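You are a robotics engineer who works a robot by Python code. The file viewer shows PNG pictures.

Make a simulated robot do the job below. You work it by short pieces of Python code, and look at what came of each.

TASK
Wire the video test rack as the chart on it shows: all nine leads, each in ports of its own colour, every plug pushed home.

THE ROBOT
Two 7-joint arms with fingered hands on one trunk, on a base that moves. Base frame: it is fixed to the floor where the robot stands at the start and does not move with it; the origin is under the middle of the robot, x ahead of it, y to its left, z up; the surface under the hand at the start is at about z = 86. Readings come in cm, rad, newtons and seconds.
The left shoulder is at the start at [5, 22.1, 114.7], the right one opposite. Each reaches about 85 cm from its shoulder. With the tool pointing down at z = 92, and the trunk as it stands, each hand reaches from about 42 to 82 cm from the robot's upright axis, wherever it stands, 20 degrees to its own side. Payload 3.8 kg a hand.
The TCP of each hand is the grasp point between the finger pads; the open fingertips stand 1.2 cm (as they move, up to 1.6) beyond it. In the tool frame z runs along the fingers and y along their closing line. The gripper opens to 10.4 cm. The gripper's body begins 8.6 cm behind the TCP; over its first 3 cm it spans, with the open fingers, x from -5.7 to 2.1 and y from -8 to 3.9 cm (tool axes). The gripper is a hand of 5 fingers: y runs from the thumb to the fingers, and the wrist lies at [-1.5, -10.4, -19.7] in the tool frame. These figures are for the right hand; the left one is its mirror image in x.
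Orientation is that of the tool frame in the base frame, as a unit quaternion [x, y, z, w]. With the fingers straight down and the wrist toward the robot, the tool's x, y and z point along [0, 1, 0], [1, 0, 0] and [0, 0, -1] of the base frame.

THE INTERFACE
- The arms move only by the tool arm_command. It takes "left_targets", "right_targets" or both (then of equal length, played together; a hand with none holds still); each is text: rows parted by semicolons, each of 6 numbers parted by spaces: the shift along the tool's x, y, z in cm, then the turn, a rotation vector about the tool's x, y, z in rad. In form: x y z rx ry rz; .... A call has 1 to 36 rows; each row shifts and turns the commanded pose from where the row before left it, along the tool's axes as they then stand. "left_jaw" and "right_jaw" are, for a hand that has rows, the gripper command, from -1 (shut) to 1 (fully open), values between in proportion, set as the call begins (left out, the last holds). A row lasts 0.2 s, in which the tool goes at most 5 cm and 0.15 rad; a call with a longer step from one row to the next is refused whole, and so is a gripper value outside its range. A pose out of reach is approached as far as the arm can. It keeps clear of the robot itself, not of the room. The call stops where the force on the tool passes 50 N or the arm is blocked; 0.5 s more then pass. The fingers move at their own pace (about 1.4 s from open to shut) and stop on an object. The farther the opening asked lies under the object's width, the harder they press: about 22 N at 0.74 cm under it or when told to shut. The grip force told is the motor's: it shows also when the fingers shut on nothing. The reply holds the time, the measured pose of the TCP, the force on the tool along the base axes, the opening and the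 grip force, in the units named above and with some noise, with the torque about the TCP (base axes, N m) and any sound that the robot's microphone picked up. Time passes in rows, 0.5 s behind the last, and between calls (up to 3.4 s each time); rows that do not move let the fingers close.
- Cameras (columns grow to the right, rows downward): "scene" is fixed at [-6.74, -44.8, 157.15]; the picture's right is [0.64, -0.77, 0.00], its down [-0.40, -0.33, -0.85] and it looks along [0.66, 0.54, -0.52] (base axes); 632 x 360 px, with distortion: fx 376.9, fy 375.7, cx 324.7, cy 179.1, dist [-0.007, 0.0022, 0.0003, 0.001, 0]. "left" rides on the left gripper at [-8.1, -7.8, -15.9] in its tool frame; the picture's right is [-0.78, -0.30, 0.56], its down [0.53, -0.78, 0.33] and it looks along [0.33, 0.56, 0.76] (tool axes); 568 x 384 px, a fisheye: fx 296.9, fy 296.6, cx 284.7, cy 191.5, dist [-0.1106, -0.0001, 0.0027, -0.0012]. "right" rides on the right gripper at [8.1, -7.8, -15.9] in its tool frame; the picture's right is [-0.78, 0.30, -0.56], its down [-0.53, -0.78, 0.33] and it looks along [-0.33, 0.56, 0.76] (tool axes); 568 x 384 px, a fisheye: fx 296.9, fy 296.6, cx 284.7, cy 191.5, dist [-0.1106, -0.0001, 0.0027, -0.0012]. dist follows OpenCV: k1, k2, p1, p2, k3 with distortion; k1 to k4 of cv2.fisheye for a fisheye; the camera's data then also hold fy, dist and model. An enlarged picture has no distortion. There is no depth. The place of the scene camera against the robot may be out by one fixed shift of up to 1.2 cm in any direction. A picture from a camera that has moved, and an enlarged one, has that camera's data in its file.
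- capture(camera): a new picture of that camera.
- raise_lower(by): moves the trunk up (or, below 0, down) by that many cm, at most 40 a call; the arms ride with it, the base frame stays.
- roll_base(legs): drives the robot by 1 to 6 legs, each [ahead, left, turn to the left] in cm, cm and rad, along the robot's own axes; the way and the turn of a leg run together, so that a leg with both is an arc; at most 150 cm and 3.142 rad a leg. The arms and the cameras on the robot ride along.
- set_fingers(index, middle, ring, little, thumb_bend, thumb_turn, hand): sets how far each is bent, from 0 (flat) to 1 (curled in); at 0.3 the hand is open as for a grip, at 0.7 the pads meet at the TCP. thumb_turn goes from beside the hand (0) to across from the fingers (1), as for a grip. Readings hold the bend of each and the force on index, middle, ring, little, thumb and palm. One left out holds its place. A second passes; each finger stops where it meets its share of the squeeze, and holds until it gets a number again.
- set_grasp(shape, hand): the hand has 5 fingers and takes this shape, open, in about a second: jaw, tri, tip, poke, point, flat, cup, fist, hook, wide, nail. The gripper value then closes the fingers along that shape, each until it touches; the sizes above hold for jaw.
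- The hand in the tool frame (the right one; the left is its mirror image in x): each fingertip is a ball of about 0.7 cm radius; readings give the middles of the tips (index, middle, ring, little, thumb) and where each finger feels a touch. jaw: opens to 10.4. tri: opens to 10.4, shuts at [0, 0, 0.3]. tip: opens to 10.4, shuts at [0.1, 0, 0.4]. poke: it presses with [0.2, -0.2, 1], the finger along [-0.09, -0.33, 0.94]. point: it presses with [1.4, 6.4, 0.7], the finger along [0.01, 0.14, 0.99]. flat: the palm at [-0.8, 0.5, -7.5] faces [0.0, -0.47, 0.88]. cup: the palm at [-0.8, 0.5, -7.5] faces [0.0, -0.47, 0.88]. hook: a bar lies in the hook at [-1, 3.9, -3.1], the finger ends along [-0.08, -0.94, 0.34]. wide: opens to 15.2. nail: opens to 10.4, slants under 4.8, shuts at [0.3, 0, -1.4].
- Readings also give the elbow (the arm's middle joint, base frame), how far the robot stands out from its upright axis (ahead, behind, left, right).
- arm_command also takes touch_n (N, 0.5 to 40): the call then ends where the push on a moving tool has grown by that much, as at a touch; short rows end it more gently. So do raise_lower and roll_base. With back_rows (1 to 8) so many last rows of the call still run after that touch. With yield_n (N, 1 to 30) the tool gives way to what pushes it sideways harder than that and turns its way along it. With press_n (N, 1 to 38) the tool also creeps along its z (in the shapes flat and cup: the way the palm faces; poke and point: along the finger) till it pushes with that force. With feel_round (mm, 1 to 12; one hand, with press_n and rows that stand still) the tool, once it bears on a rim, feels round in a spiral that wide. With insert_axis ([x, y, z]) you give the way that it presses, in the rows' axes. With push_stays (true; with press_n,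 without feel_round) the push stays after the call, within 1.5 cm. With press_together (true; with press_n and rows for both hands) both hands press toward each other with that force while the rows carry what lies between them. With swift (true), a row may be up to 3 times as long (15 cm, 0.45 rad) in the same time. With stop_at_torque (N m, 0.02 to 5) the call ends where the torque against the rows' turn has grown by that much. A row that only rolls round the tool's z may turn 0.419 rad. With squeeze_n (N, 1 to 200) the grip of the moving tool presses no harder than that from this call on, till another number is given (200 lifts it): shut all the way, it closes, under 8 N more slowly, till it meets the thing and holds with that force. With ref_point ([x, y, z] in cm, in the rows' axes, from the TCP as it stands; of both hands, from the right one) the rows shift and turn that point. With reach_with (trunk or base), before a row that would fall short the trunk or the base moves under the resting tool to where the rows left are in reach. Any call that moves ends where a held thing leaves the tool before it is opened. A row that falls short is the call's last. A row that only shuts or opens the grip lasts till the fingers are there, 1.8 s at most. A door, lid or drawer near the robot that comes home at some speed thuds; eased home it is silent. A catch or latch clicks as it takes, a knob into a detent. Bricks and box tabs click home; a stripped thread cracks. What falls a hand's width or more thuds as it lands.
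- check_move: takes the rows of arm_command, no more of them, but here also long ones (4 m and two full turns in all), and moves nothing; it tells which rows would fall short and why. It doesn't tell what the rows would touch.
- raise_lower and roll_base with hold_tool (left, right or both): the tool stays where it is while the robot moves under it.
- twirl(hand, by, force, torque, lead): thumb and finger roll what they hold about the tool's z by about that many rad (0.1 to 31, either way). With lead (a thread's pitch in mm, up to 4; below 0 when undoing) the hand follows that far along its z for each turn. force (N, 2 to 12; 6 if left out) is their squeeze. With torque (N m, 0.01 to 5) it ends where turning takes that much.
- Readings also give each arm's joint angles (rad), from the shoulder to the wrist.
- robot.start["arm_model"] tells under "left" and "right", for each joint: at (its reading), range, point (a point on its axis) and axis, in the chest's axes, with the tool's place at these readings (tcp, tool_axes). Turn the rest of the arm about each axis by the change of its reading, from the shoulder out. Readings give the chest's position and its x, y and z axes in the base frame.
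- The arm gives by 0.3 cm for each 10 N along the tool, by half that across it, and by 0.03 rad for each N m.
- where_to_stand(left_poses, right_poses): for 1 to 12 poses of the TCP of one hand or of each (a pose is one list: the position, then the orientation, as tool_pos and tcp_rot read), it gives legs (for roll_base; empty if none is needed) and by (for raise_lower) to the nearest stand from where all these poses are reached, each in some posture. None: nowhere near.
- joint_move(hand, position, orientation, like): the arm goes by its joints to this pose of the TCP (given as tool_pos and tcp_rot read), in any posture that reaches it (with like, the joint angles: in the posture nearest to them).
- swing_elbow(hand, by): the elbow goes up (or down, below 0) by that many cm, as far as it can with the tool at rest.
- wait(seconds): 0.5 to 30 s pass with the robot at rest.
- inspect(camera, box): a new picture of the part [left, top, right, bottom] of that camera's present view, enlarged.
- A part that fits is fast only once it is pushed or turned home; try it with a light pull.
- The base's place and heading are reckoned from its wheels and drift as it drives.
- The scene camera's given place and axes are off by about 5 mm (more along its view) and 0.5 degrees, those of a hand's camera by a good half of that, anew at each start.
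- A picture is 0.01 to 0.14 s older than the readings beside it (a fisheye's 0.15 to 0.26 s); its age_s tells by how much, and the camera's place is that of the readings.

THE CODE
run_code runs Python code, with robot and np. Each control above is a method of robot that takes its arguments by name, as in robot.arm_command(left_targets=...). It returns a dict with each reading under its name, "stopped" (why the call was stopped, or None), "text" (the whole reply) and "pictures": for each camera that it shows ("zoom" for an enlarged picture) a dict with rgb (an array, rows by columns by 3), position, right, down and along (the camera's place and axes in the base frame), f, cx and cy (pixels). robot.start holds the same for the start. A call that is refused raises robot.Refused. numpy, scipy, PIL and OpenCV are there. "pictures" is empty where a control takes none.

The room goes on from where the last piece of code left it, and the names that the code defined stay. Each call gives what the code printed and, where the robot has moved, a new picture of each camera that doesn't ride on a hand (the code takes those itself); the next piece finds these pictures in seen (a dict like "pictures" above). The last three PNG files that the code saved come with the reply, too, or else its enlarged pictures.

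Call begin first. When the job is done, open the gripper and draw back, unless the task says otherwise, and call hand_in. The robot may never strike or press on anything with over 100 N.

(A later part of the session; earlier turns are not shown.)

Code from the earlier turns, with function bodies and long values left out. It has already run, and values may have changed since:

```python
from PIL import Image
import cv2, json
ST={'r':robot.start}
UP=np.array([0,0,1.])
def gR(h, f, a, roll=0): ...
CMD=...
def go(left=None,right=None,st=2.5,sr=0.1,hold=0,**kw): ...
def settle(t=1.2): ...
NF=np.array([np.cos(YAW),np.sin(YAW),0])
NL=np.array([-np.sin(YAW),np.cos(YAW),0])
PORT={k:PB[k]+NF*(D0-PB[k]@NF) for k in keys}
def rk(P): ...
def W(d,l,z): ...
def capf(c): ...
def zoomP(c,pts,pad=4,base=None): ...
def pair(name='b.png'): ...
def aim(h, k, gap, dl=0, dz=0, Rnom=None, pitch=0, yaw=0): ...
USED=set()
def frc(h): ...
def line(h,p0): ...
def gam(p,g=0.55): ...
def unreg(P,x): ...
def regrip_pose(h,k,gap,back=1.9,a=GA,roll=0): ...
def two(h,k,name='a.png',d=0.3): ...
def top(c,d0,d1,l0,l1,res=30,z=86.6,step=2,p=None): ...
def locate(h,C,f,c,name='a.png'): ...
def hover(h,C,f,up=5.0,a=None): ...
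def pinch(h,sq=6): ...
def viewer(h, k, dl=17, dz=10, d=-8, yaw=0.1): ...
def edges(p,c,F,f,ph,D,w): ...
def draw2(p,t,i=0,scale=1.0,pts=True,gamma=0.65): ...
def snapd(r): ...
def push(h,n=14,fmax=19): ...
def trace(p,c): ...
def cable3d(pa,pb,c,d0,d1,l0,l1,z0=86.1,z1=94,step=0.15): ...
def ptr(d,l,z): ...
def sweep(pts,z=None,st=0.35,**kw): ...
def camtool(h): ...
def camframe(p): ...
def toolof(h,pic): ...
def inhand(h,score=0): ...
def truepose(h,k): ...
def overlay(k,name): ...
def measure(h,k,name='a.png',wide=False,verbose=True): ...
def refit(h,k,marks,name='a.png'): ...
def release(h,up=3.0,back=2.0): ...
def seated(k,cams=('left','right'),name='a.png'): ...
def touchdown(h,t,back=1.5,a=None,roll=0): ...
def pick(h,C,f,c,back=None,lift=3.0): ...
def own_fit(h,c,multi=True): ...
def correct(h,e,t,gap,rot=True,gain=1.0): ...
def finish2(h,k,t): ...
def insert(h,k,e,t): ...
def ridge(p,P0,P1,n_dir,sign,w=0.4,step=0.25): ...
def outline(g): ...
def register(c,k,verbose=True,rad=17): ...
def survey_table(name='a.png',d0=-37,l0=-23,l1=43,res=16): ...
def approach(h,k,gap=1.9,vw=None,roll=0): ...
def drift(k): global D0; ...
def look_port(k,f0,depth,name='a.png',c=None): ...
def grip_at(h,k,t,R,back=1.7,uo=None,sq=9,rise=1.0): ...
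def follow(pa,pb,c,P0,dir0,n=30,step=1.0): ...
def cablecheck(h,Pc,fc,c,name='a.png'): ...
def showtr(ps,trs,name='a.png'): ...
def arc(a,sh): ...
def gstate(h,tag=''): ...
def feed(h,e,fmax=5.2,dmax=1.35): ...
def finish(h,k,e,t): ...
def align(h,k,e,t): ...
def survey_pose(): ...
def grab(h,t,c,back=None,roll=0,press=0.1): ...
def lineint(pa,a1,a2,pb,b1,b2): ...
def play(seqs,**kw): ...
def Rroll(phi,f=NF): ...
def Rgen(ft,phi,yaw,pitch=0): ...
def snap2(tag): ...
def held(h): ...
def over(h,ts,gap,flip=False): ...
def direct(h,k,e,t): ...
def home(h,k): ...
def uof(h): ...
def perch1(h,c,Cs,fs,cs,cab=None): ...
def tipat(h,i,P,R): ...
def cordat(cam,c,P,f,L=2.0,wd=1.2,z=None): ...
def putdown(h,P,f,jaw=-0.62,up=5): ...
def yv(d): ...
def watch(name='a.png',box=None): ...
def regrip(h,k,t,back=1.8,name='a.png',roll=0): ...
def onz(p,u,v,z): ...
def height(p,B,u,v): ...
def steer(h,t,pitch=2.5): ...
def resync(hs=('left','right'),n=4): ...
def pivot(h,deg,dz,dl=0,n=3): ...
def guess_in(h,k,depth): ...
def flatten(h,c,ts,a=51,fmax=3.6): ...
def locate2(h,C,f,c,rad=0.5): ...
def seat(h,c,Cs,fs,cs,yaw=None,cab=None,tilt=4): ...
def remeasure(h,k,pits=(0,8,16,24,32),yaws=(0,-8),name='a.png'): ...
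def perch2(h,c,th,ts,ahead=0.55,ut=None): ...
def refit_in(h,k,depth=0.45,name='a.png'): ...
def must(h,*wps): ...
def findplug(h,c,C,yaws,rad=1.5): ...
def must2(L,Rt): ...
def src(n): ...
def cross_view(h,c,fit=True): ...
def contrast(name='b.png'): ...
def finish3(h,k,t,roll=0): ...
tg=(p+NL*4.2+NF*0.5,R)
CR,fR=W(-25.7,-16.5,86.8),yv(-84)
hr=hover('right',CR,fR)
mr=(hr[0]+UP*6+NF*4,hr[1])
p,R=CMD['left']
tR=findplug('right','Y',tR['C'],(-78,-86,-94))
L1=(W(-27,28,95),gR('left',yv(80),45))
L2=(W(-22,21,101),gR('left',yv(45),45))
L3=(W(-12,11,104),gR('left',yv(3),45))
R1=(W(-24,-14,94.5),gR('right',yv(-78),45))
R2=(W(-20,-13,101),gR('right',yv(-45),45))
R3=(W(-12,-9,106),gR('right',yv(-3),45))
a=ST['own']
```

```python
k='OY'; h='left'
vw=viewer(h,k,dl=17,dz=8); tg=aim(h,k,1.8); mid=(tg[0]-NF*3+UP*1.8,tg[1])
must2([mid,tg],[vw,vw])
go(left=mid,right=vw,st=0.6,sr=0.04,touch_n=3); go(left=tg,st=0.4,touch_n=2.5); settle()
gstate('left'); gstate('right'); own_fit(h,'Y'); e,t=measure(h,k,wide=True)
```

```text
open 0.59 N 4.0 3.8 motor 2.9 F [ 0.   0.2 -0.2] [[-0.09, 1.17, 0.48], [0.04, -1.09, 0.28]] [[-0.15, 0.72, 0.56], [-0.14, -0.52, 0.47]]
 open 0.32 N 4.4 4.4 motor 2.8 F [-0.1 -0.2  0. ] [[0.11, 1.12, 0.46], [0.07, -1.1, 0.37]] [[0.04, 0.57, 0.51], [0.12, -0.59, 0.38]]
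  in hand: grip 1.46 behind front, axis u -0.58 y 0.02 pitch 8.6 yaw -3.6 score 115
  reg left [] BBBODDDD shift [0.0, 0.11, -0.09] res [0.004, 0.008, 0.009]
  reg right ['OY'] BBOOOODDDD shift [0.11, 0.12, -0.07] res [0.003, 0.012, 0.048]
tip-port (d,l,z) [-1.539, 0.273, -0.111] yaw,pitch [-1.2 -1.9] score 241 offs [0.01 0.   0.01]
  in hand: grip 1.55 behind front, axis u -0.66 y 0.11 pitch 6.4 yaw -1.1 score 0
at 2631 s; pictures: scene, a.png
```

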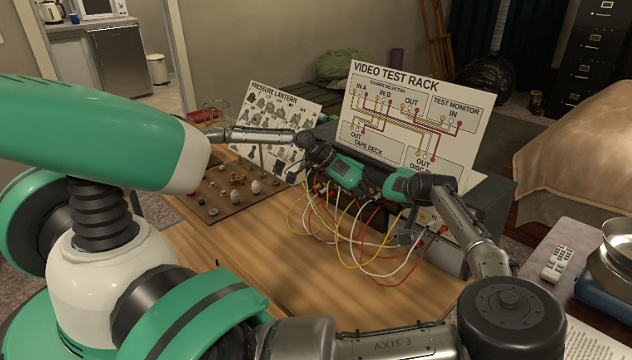

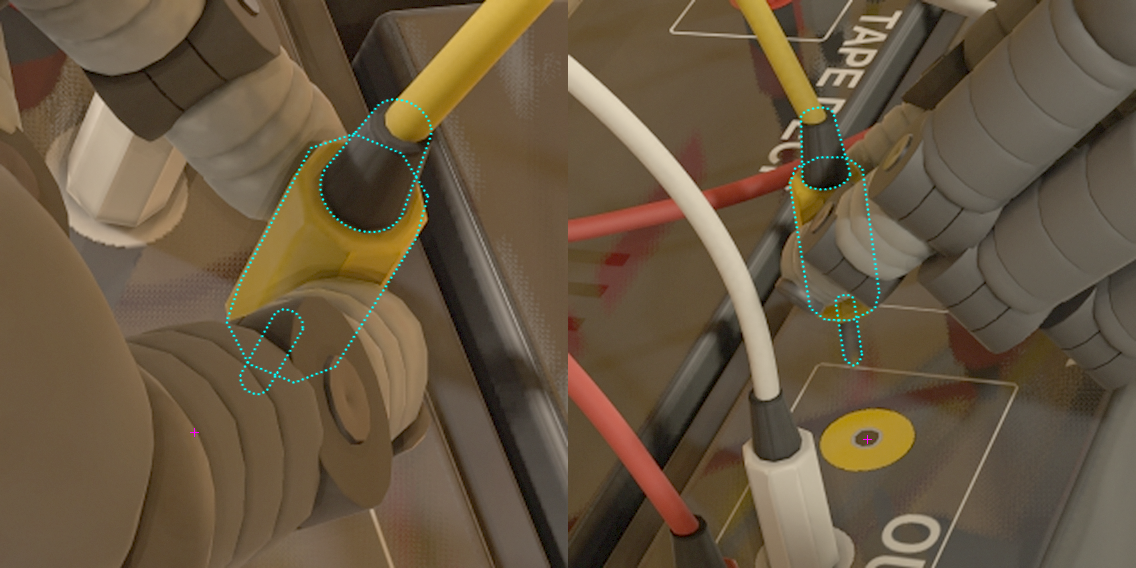

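```python
go(left=(None,None),left_jaw=-1,squeeze_n=7); a=align(h,k,e,t); print(a is not None); gstate(h)
if a:
    e,t=a; ok=feed(h,e,fmax=4.6); print(ok); e,t=measure(h,k,verbose=False); gstate(h)
```

```text
tip-port (d,l,z) [-0.761, -0.086, -0.037] yaw,pitch [-2.  -1.7] score 225 offs [0.01 0.   0.01]
  in hand: grip 1.55 behind front, axis u -0.66 y 0.13 pitch 6.6 yaw -0.5 score 0
tip-port (d,l,z) [-0.348, 0.141, -0.05] yaw,pitch [-1.8 -2.1] score 215 offs [0. 0. 0.]
  in hand: grip 1.56 behind front, axis u -0.67 y 0.13 pitch 6.2 yaw -0.6 score 0
tip-port (d,l,z) [-0.309, -0.003, 0.018] yaw,pitch [-1.9 -1.7] score 223 offs [0.   0.   0.01]
  in hand: grip 1.54 behind front, axis u -0.66 y 0.12 pitch 6.6 yaw -0.5 score 0
True
 open 0.59 N 3.9 3.8 motor 3.1 F [-0.   0.2 -0.1] [[-0.09, 1.17, 0.48], [0.04, -1.09, 0.28]] [[-0.18, 0.76, 0.44], [-0.07, -0.57, 0.37]]
  cmd depth -0.01 F [ 0.1 -0.1 -0. ] (3.9, 3.8) 0.59 
  cmd depth 0.16 F [-1.3  0.1 -0.3] (3.9, 4.1) 0.57 
  cmd depth 0.33 F [-2.3  0.6 -0.1] (4.2, 4.2) 0.57 
  cmd depth 0.50 F [-2.6  0.3 -0.1] (7.6, 7.5) 0.68 
  cmd depth 0.67 F [-3.9 -0.   0.4] (7.7, 7.9) 0.71 
  cmd depth 0.84 F [-5.   0.   0.1] (7.7, 8.2) 0.71 
True
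tip-port (d,l,z) [0.455, -0.032, -0.022] yaw,pitch [ 1.4 -4.9] score 232 offs [-0.    0.   -0.01]
  in hand: grip 1.37 behind front, axis u -0.72 y 0.15 pitch 3.8 yaw -3.9 score 0
 open 0.7 N 7.0 7.5 motor 7.4 F [-5.4  0.3 -0.4] [[-0.06, 1.22, 0.34], [-0.19, -1.01, 0.33]] [[-0.21, 0.75, 0.51], [-0.19, -0.58, 0.46]]
at 2644 s; pictures: scene, a.png
```

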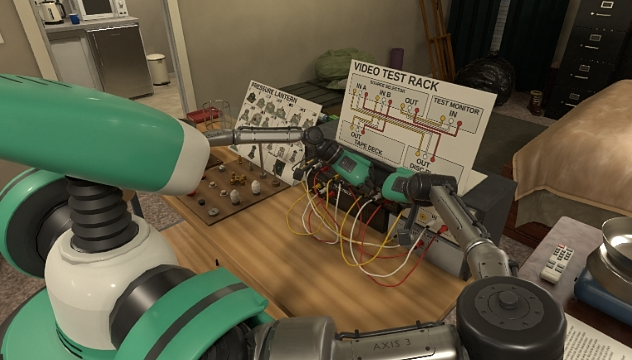

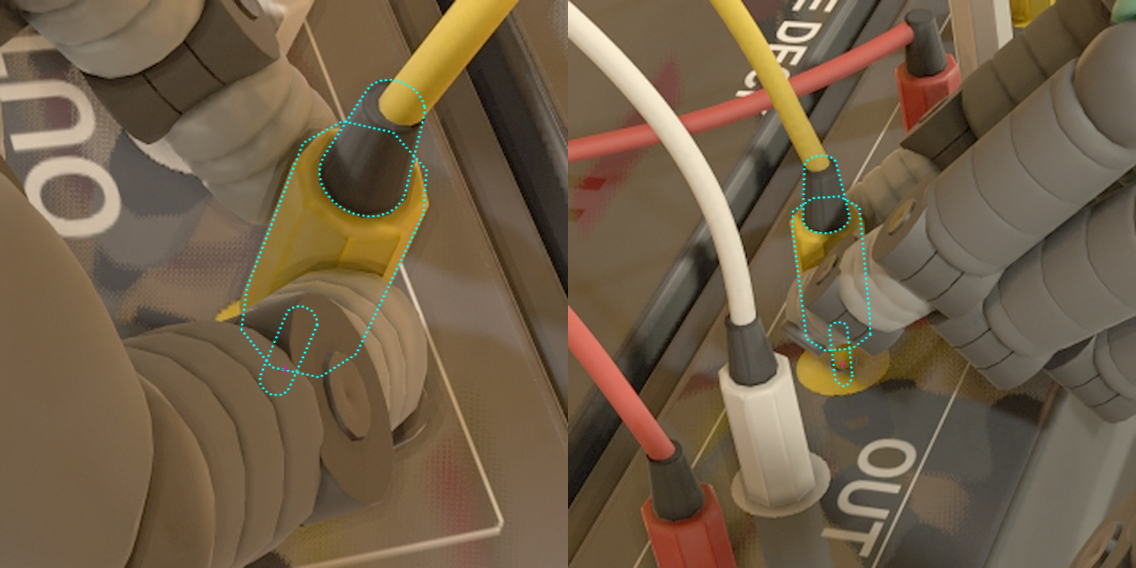

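```python
pivot(h,4.5,-0.22,dl=0.03); guess_in(h,k,0.5); e,t=measure(h,k,verbose=False)
if t['score']<150: e,t=refit_in(h,k,0.5)
gstate(h)
```

```text
open 0.66 N 6.6 7.5 motor 6.9 F [-2.8  0.8  0.1] [[-0.14, 1.14, 0.33], [0.01, -0.99, 0.28]] [[-0.24, 0.73, 0.53], [-0.11, -0.5, 0.39]]
 open 0.66 N 4.6 5.0 motor 4.4 F [-1.9  0.3 -0.1] [[-0.11, 1.22, 0.44], [0.05, -1.11, 0.24]] [[-0.21, 0.65, 0.59], [-0.15, -0.49, 0.39]]
 open 0.49 N 6.5 6.9 motor 7.1 F [-2.3  0.1 -0.2] [[-0.16, 1.09, 0.44], [0.01, -1.05, 0.36]] [[-0.21, 0.71, 0.61], [-0.09, -0.53, 0.43]]
tip-port (d,l,z) [0.704, 0.018, -0.001] yaw,pitch [-1.8  0.2] score 234 offs [0. 0. 0.]
  in hand: grip 1.44 behind front, axis u -0.73 y 0.08 pitch 4.2 yaw -0.6 score 0
 open 0.6 N 7.0 7.3 motor 7.6 F [-2.7  0.2  0.2] [[-0.16, 1.06, 0.42], [-0.02, -1.05, 0.33]] [[-0.23, 0.58, 0.53], [-0.12, -0.5, 0.46]]
at 2649 s; pictures: scene, a.png
```

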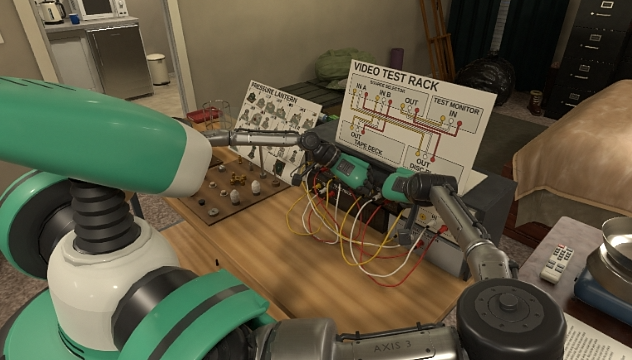

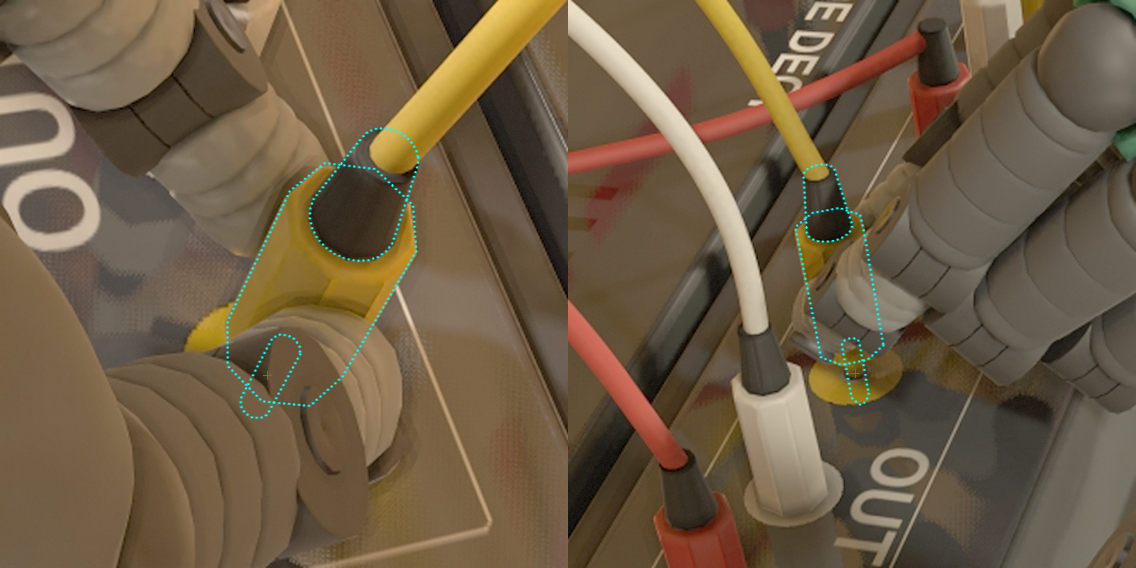

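```python
USED.add(k); print(finish3(h,k,t)); gstate('right')
```

```text
tip-port (d,l,z) [0.709, -0.015, 0.006] yaw,pitch [-0.8  1.5] score 255 offs [0. 0. 0.]
  in hand: grip 1.54 behind front, axis u -0.71 y 0.15 pitch 1.9 yaw 0.8 score 0
  shift [-0.26 -0.19 -0.27]
  shift [ 0.03 -0.01 -0.06]
  grip 7.4 6.8 0.87 [-0.9 -0.3 -0.1]
  moved [-0.02 -0.01  0.11] F [-3.3  0.5  0.8] 16.5 16.4 0.71 
  moved [ 0.12 -0.05  0.14] F [-7.5  0.1  1.1] 16.7 17.4 0.61 
  moved [ 0.16 -0.03  0.18] F [-8.2 -0.3  0.6] 17.1 16.9 0.6 
  moved [ 0.37 -0.2   0.17] F [-10.5   1.1   0.8] 16.7 17.9 0.6 
  moved [ 0.33 -0.09  0.23] F [-12.2   0.8   1.9] 16.7 18.6 0.6 
  moved [ 0.31 -0.08  0.29] F [-13.6   0.8   1.8] 16.9 18.2 0.6 
  moved [ 0.48 -0.1   0.29] F [-14.5  -0.5   2.5] 17.8 17.7 0.61 
  moved [ 0.78 -0.11  0.34] F [-10.2  -0.9   1.2] 18.3 17.0 0.61 SNAP
  moved [ 0.83 -0.13  0.38] F [-13.   -1.    0.4] 18.4 17.5 0.66 
  last [-15.9  -0.5   1.6]
released [-7.8 -0.9  1.3] [-0.9  0.5  0.5] 1.77
OY SEAT gap (d,l,z) [-0.01, 0.01, 0.03] [-0.4  0.8] 291
True
 open 0.07 N 4.5 4.6 motor 3.1 F [-0.  -0.   0.2] [[0.11, 1.12, 0.46], [0.02, -1.07, 0.49]] [[0.05, 0.59, 0.64], [0.04, -0.7, 0.47]]
at 2677 s; pictures: scene, a.png
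```

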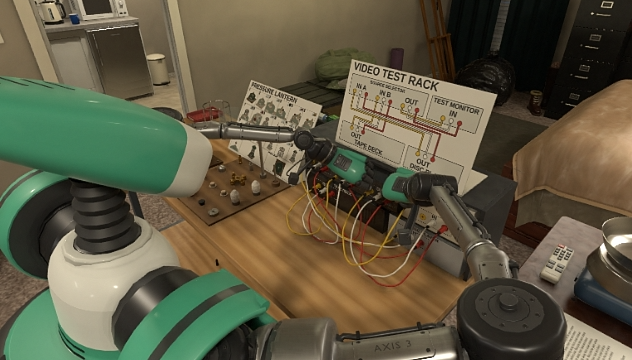

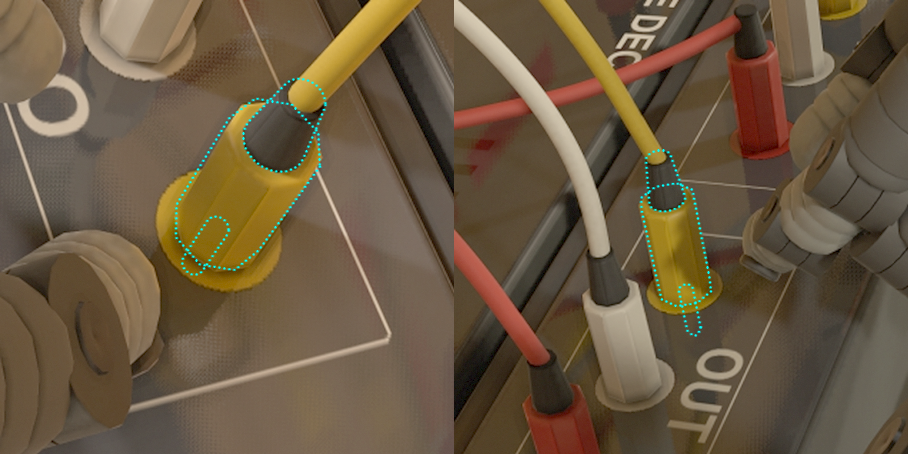

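```python
k='MY'; h='right'
own_fit(h,'Y')
vw=viewer(h,k,dl=17,dz=8); tg=aim(h,k,1.8,Rnom=gR(h,NF,45,-10)); mid=(tg[0]-NF*2.5+UP*2,tg[1])
must2([vw,vw],[mid,tg])
go(left=vw,st=1.2); go(right=mid,st=0.6,sr=0.04,touch_n=3); go(right=tg,st=0.4,touch_n=2.5); settle()
gstate(h); own_fit(h,'Y'); e,t=measure(h,k,wide=True)
```

```text
in hand: grip 1.93 behind front, axis u -0.68 y 0.14 pitch 7.1 yaw -1.0 score 119
 open 0.07 N 4.5 4.6 motor 2.6 F [-0.1  0.1 -0.2] [[0.11, 1.12, 0.46], [0.02, -1.07, 0.49]] [[0.05, 0.59, 0.61], [0.09, -0.58, 0.49]]
  in hand: grip 1.90 behind front, axis u -0.69 y 0.14 pitch 6.2 yaw -0.0 score 120
  reg right [] OOODDDDMMM shift [0.11, 0.16, -0.1] res [0.004, 0.006, 0.01]
  reg left ['MY'] OOOODDDDMMM shift [0.0, 0.1, 0.03] res [0.006, 0.009, 0.012]
tip-port (d,l,z) [-1.794, -0.0, -0.127] yaw,pitch [ 1.2 -1.3] score 219 offs [-0.   -0.   -0.01]
  in hand: grip 1.86 behind front, axis u -0.68 y 0.13 pitch 5.7 yaw 0.3 score 0
at 2685 s; pictures: scene, a.png
```

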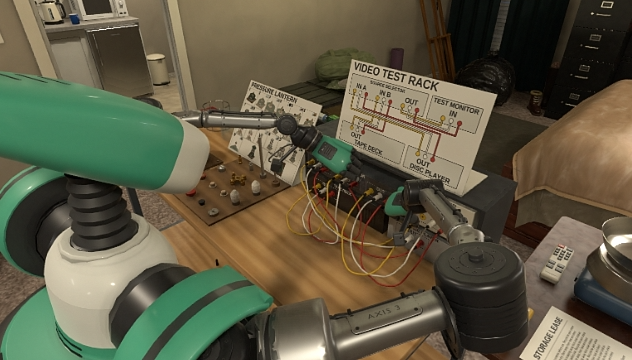

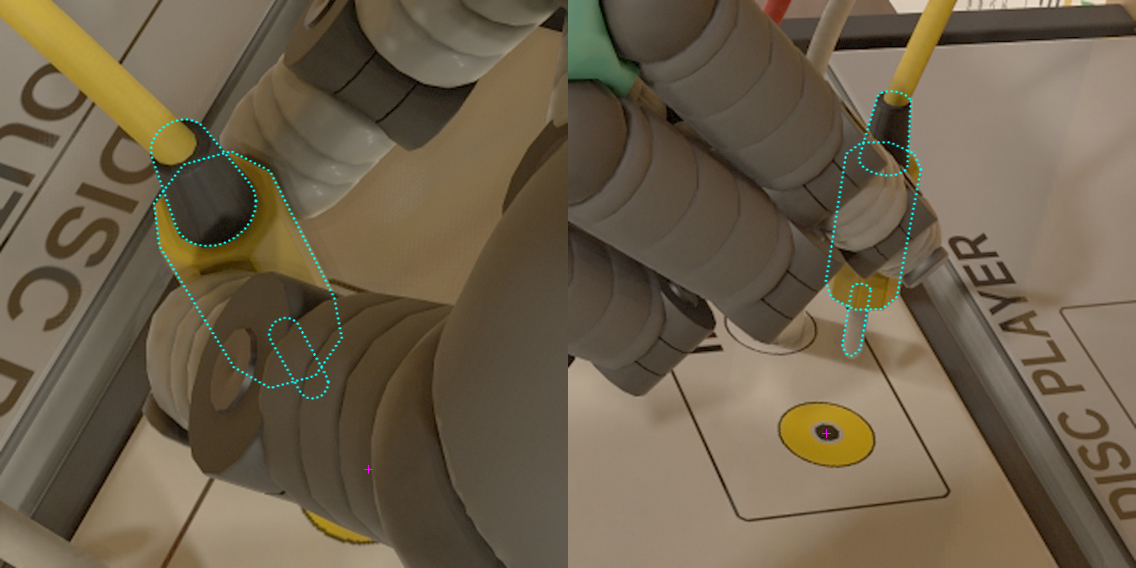

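```python
go(right=(None,None),right_jaw=-1,squeeze_n=7); a=align(h,k,e,t); print(a is not None); gstate(h)
if a:
    e,t=a; ok=feed(h,e,fmax=4.6); print(ok); e,t=measure(h,k,verbose=False); gstate(h)
```

```text
tip-port (d,l,z) [-0.731, 0.11, 0.2] yaw,pitch [ 1.3 -1.3] score 195 offs [-0.    0.   -0.01]
  in hand: grip 1.84 behind front, axis u -0.67 y 0.12 pitch 5.8 yaw 0.3 score 0
tip-port (d,l,z) [-0.241, 0.049, 0.051] yaw,pitch [ 1.5 -1.3] score 202 offs [-0.    0.   -0.01]
  in hand: grip 1.85 behind front, axis u -0.68 y 0.13 pitch 5.7 yaw 0.5 score 0
True
 open 0.07 N 4.5 4.5 motor 3.1 F [-0.1  0.   0.2] [[0.11, 1.12, 0.46], [0.02, -1.07, 0.49]] [[0.05, 0.61, 0.6], [0.11, -0.64, 0.45]]
  cmd depth 0.06 F [ 0.2  0.3 -0.2] (4.6, 4.5) 0.07 
  cmd depth 0.36 F [-0.3 -0.3  0.1] (4.6, 4.6) 0.07 
  cmd depth 0.53 F [-1.2 -0.1 -0.3] (4.6, 4.6) 0.07 
  cmd depth 0.70 F [-3.4  0.7  0. ] (8.7, 7.9) 0.23 
  cmd depth 0.87 F [-3.5  1.   0.3] (8.8, 7.8) 0.26 
  cmd depth 1.04 F [-3.3  0.7 -0.3] (8.3, 7.7) 0.26 
  cmd depth 1.21 F [-5.7  0.4  0. ] (8.5, 8.2) 0.24 
True
tip-port (d,l,z) [0.73, 0.001, 0.043] yaw,pitch [ 1.1 -0.9] score 238 offs [-0.01  0.   -0.02]
  in hand: grip 1.68 behind front, axis u -0.71 y 0.14 pitch 6.2 yaw -0.0 score 0
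 open 0.24 N 8.5 8.3 motor 6.7 F [-5.7  0.4  0.3] [[0.11, 1.12, 0.46], [0.11, -1.09, 0.29]] [[0.2, 0.7, 0.56], [0.2, -0.54, 0.39]]
at 2698 s; pictures: scene, a.png
```

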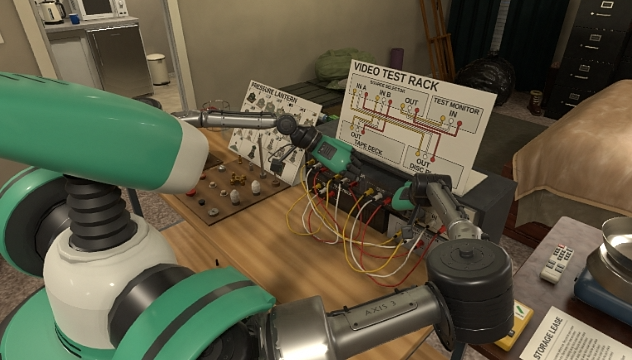

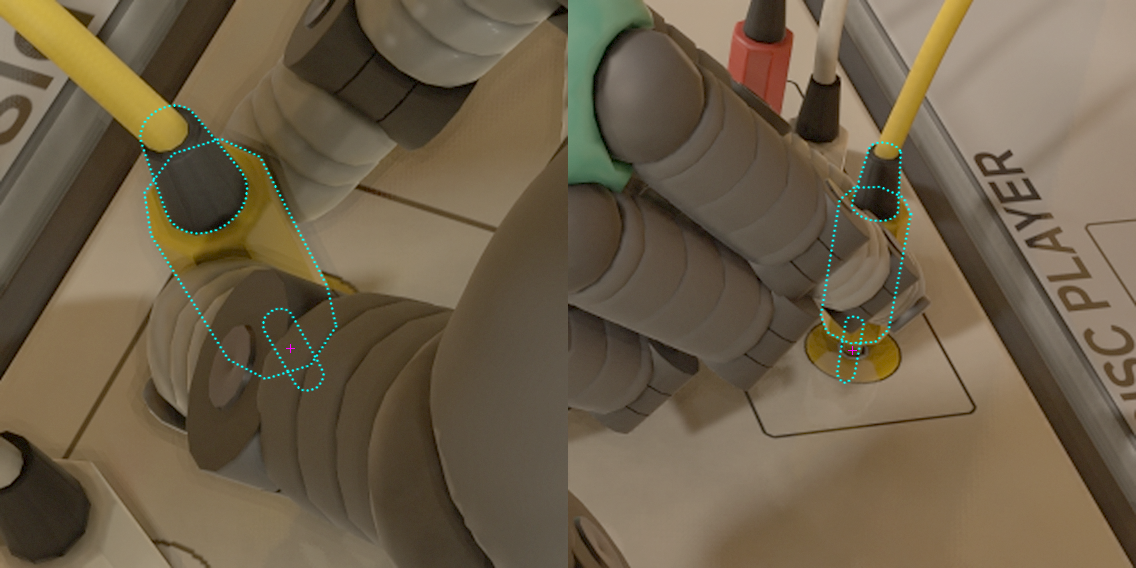

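```python
USED.add(k); print(finish3(h,k,t,roll=-9))
```

```text
tip-port (d,l,z) [0.771, 0.02, -0.011] yaw,pitch [1.3 0.2] score 211 offs [-0. -0. -0.]
  in hand: grip 1.75 behind front, axis u -0.83 y 0.14 pitch 0.1 yaw 0.8 score 0
  shift [-0.05 -0.02 -0.45]
  shift [-0.03  0.02 -0.05]
  grip 15.8 15.6 0.7 [ 0.5  0.5 -0. ]
  moved [0.11 0.07 0.02] F [-3.1 -0.2  0. ] 16.1 15.9 0.71 
  moved [0.28 0.1  0.03] F [-6.7  0.2 -0.1] 16.2 16.4 0.71 
  moved [0.34 0.2  0.1 ] F [-9.8  0.6  0.1] 17.1 16.6 0.71 
  moved [0.34 0.26 0.04] F [-11.6   0.6   0.1] 17.6 17.4 0.72 
  moved [0.62 0.19 0.06] F [-9.5  0.7  0.4] 18.2 17.7 0.78 SNAP
  moved [0.63 0.21 0.06] F [-11.6   0.3  -0.5] 17.3 17.3 0.74 
  moved [0.67 0.23 0.04] F [-13.8  -0.4   1. ] 17.4 18.6 0.76 
  last [-16.6  -0.9   1.2]
released [-3.9  0.9  2. ] [-0.4  0.   0.2] 1.68
MY SEAT gap (d,l,z) [-0.02, 0.02, -0.01] [-0.1 -0.1] 290
True
at 2722 s; pictures: scene, a.png
```

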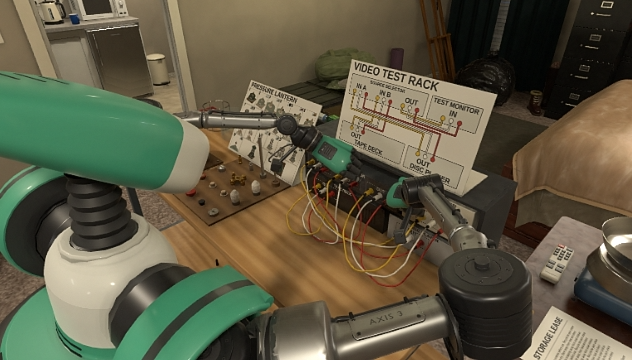

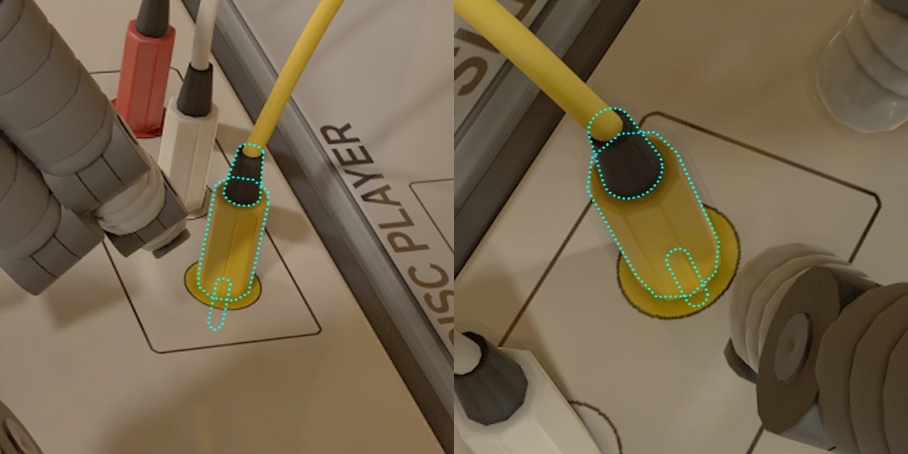

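```python
SE={}
def check(ks,name):
    ims=[]
    for kk in ks:
        t=seated(kk,name='tmp.png'); SE[kk]=(np.round(rk(t['F'])-rk(PORT[kk]),2).tolist(),round(t['score']))
        im=np.array(Image.open('tmp.png').convert('RGB')); im=cv2.resize(im,(520,260),interpolation=cv2.INTER_AREA)
        cv2.putText(im,kk,(5,22),cv2.FONT_HERSHEY_SIMPLEX,0.7,(0,255,255),2); ims.append(im)
    Image.fromarray(np.vstack([np.hstack(ims[i:i+3]) for i in range(0,len(ims),3)])).save(name)
    import os; os.remove('tmp.png')
go(right=(W(-8,-9,106.5),None))
Lp=(W(-9,4,107),gR('left',yv(-6),45)); Rp=(W(-9,-17,107),gR('right',yv(6),45))
must2([Lp],[Rp]); go(left=Lp,right=Rp,st=1.5,touch_n=4); settle()
check(['MY','MW','MR','DY','DW','DR'],'a.png'); pair('b.png')
```

```text
MY SEAT gap (d,l,z) [-0.02, 0.02, -0.0] [-0.1  0. ] 355
MW SEAT gap (d,l,z) [-0.03, 0.01, 0.01] [-0.3  0. ] 331
MR SEAT gap (d,l,z) [-0.04, 0.02, -0.01] [-0.5  0.4] 308
DY SEAT gap (d,l,z) [-0.03, -0.02, 0.02] [-0.6  0.9] 309
DW SEAT gap (d,l,z) [-0.01, 0.01, -0.0] [-0.7  0.1] 288
DR SEAT gap (d,l,z) [-0.02, 0.02, -0.01] [-0.  -0.1] 311
at 2728 s; pictures: scene, a.png, b.png
```

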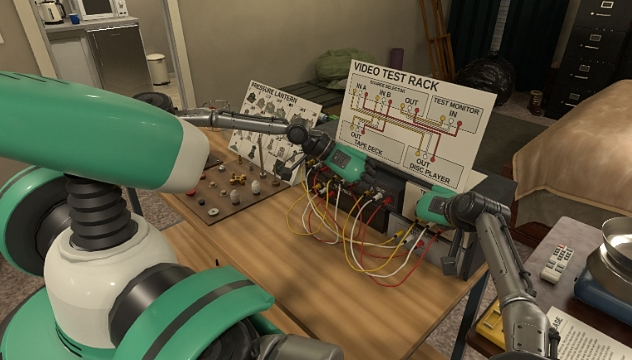

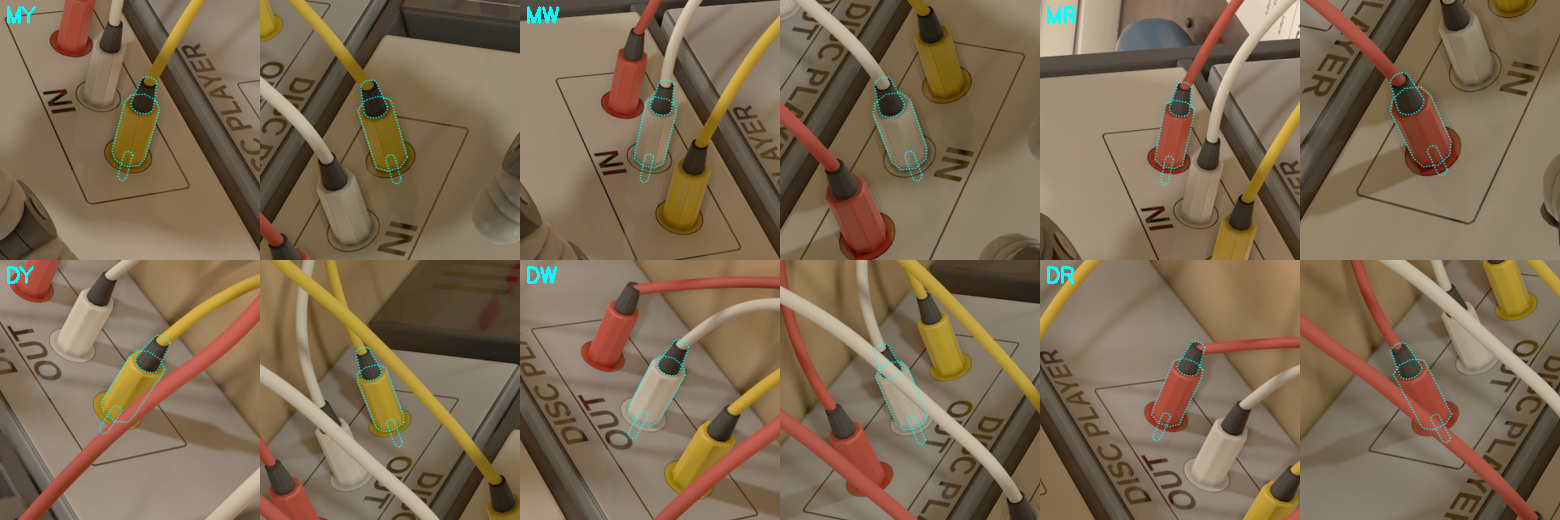

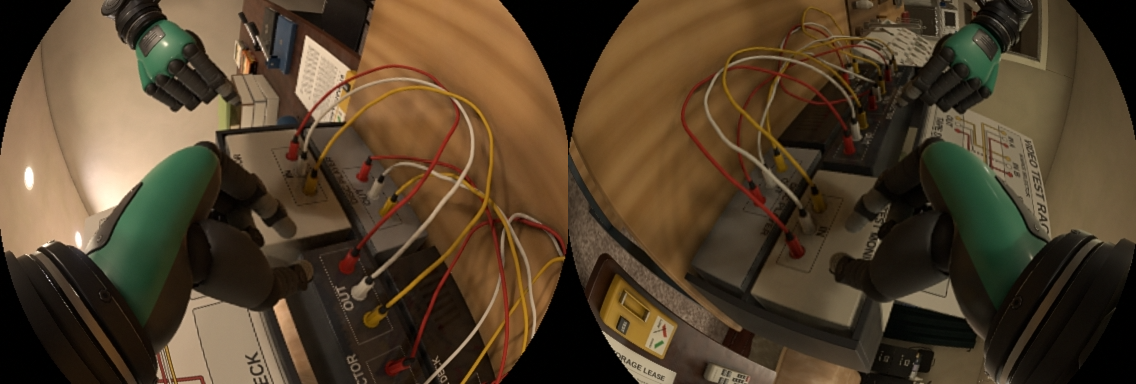

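```python
Lp=(W(-10,23,107),gR('left',yv(-6),45)); Rp=(W(-10,0,107),gR('right',yv(6),45))
must2([Lp],[Rp]); go(left=Lp,right=Rp,st=1.5,touch_n=4); settle()
check(['OY','OW','OR','BY','BW','BR'],'a.png')
Lp=(W(-12,36,107.5),gR('left',yv(-6),45)); Rp=(W(-11,16,107),gR('right',yv(12),45))
must2([Lp],[Rp]); go(left=Lp,right=Rp,st=1.5,touch_n=4); settle()
check(['AY','AW','AR','TY','TW','TR'],'c.png'); pair('b.png')
```

```text
OY SEAT gap (d,l,z) [-0.02, 0.01, 0.04] [-0.1  0.9] 301
OW SEAT gap (d,l,z) [-0.04, 0.01, -0.0] [-0.2  1. ] 313
OR SEAT gap (d,l,z) [-0.02, 0.01, 0.02] [-0.2  0.3] 313
BY SEAT gap (d,l,z) [-0.01, -0.02, 0.04] [-0.1  0.9] 299
BW SEAT gap (d,l,z) [-0.02, 0.01, 0.01] [0.2 0.3] 309
BR SEAT gap (d,l,z) [-0.03, -0.0, 0.03] [0.1 0.6] 320
AY SEAT gap (d,l,z) [-0.0, -0.01, 0.06] [-0.2  1.3] 302
AW SEAT gap (d,l,z) [-0.03, -0.01, 0.01] [-0.3  0.4] 299
AR SEAT gap (d,l,z) [-0.03, -0.0, 0.0] [-0.3  0.2] 318
TY SEAT gap (d,l,z) [-0.01, -0.01, 0.04] [-0.2  1.2] 253
TW SEAT gap (d,l,z) [-0.09, 0.01, 0.0] [-0.1  0.5] 288
TR SEAT gap (d,l,z) [-0.03, 0.01, -0.01] [-0.3  0. ] 230
at 2746 s; pictures: scene, a.png, c.png, b.png
```

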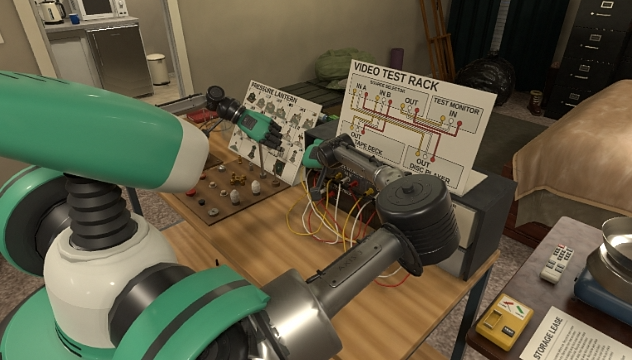

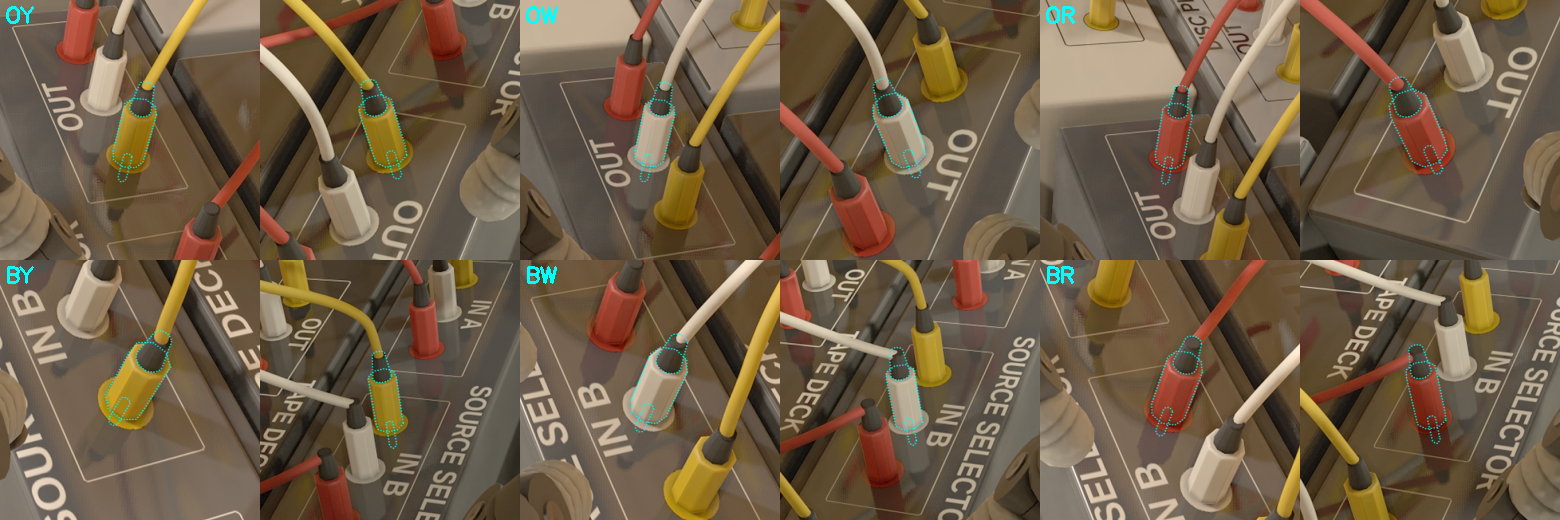

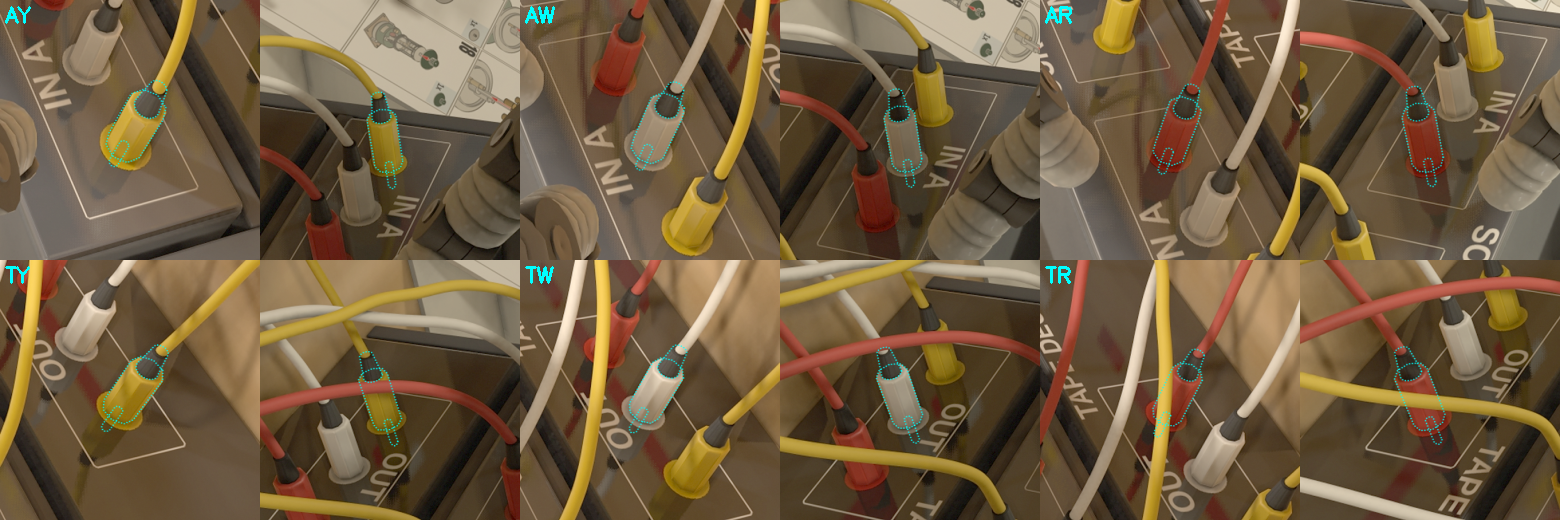

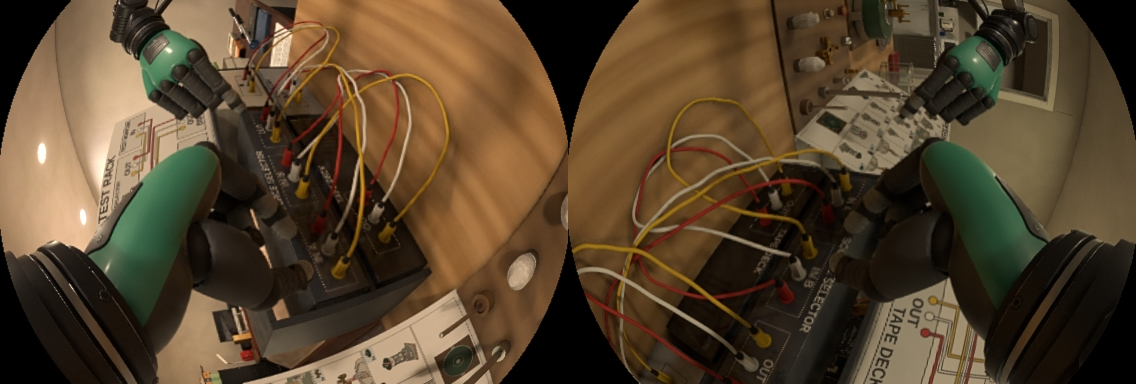

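```python
print({k:np.round(rk(PORT[k]),2).tolist() for k in ('TY','TW','TR','AY','AW','AR','BY')})
for i in range(2):
    for kk in ('TY','TW','TR'): seated(kk,name=None)
Lp=(W(-11,38,105.5),gR('left',yv(-14),40)); Rp=(W(-9,13,106),gR('right',yv(20),40))
must2([Lp],[Rp]); go(left=Lp,right=Rp,st=1.0,touch_n=3); settle()
for kk in ('TY','TR'): seated(kk,name=None)
seated('TW',name='a.png')
bx=[PORT[k]+NF*a+UP*b for k in ('TY','TR') for a in (0.5,-4) for b in (-1,1)]
Image.fromarray(np.hstack([cv2.resize(gam(zoomP(c,bx),0.6),(760,760)) for c in ('left','right')])).save('b.png')
```

```text
{'TY': [0.0, 31.2, 90.77], 'TW': [0.0, 28.01, 90.77], 'TR': [0.0, 24.81, 90.77], 'AY': [0.0, 34.0, 98.96], 'AW': [0.0, 30.8, 98.96], 'AR': [-0.0, 27.59, 98.96], 'BY': [0.0, 21.72, 98.96]}
TY SEAT gap (d,l,z) [-0.03, -0.0, 0.02] [-0.2  0.7] 249
TW SEAT gap (d,l,z) [-0.09, 0.0, 0.0] [-0.1  0.4] 289
TR SEAT gap (d,l,z) [-0.03, 0.01, -0.01] [-0.2  0. ] 230
TY SEAT gap (d,l,z) [-0.04, -0.01, 0.02] [-0.3  0.4] 250
TW SEAT gap (d,l,z) [-0.09, 0.01, 0.0] [-0.1  0.4] 289
TR SEAT gap (d,l,z) [-0.03, 0.01, -0.01] [-0.2  0. ] 230
TY SEAT gap (d,l,z) [-0.01, -0.0, 0.04] [-0.1  1.3] 271
TR SEAT gap (d,l,z) [-0.03, -0.0, -0.0] [-0.4  0.1] 281
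TW SEAT gap (d,l,z) [-0.09, 0.01, 0.0] [-0.2  0.4] 273
at 2749 s; pictures: scene, a.png, b.png
```

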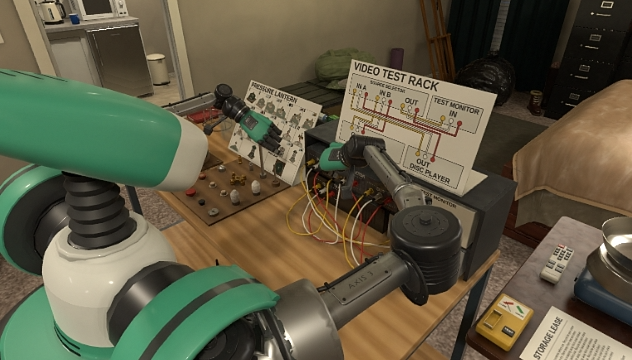

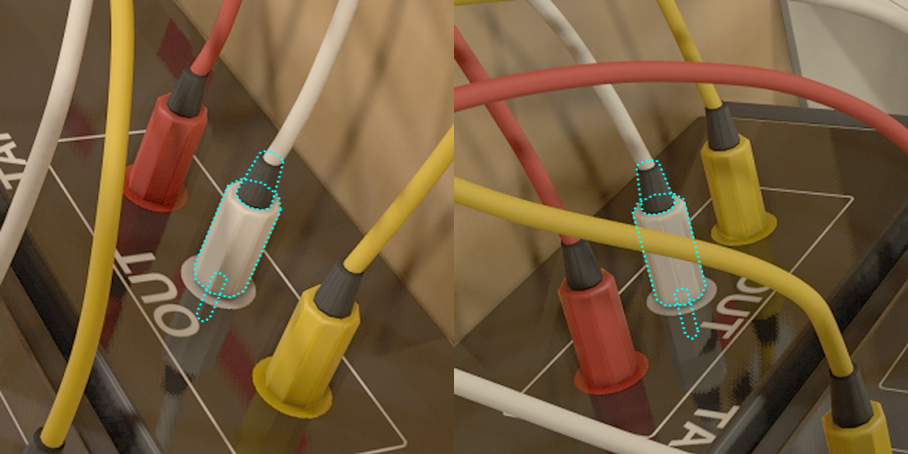

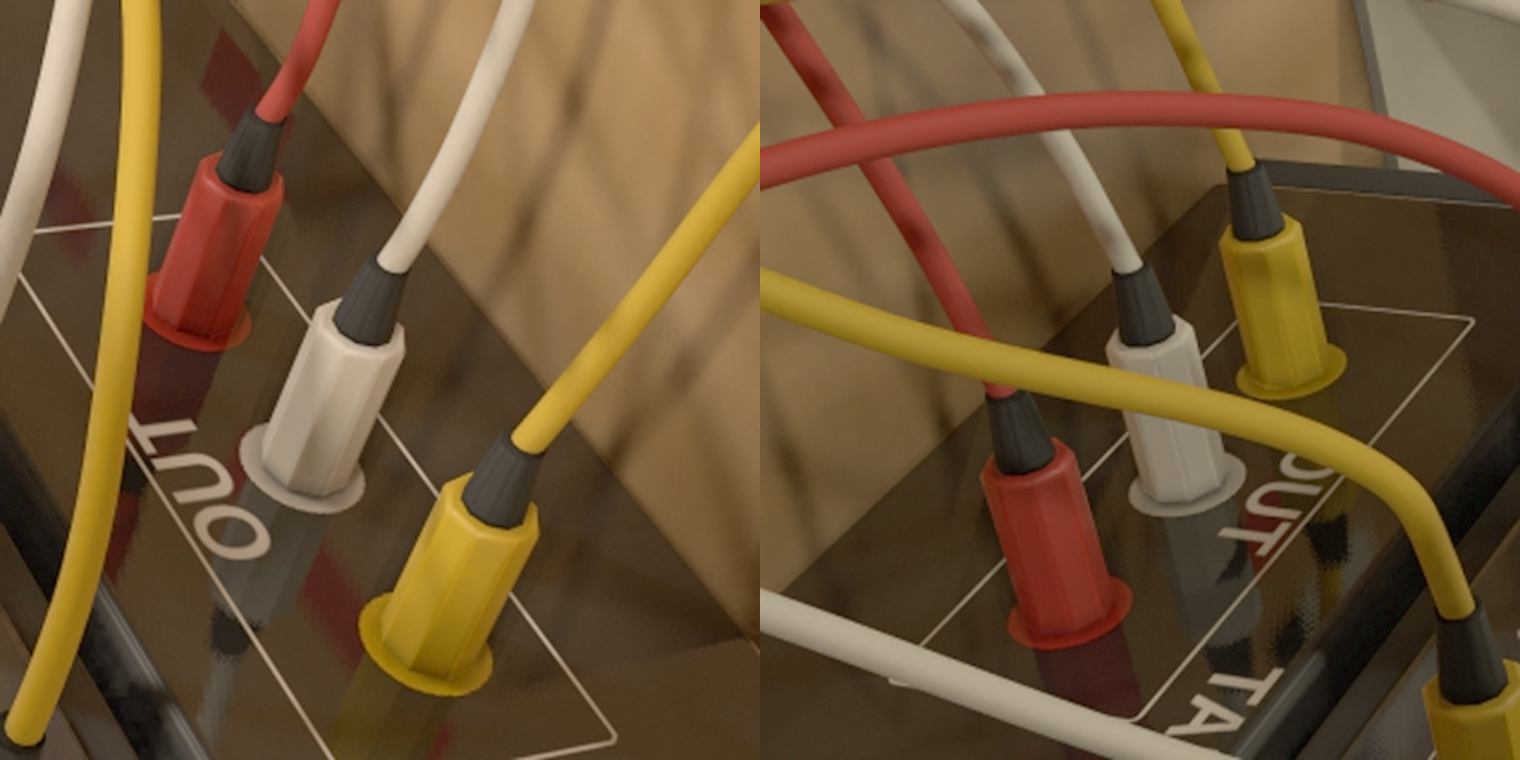

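```python
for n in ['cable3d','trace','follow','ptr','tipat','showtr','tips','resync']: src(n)
pa,pb=capf('left'),capf('right'); print(rk(pa['position']),rk(pb['position'])); pair('b.png')
```

```text
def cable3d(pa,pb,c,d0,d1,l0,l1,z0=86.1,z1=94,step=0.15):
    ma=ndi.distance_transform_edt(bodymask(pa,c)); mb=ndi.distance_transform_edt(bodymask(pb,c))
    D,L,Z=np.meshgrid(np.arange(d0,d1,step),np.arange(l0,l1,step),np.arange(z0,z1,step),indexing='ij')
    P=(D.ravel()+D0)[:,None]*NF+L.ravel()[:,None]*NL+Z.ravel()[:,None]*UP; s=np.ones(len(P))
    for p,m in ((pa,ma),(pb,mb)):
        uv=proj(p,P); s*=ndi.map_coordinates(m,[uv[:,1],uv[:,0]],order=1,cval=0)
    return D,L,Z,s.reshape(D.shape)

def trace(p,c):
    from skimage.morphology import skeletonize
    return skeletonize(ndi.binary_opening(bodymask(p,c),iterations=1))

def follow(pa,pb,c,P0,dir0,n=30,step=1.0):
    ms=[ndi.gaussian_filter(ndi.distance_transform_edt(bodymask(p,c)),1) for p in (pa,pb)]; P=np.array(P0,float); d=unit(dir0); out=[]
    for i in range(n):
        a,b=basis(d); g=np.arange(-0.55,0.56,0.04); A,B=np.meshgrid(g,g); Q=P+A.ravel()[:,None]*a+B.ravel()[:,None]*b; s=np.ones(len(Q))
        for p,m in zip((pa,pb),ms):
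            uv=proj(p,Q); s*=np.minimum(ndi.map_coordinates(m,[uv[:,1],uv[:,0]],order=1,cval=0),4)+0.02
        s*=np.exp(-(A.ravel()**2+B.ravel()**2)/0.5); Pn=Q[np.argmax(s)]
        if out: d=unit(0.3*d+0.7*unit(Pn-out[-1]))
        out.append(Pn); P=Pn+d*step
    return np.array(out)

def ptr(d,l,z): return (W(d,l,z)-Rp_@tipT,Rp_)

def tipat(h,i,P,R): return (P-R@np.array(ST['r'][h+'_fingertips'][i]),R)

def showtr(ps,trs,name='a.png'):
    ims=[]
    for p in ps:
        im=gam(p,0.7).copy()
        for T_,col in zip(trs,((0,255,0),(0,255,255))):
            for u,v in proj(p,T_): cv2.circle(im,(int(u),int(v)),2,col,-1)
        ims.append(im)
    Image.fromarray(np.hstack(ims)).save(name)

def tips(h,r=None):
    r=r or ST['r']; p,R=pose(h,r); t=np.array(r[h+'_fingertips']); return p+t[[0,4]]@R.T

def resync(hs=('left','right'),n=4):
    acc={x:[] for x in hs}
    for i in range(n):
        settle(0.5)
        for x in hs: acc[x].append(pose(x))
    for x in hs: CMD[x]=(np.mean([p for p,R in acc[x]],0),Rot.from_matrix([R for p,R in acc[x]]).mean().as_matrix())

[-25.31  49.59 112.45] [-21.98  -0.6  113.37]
at 2749 s; pictures: b.png
```

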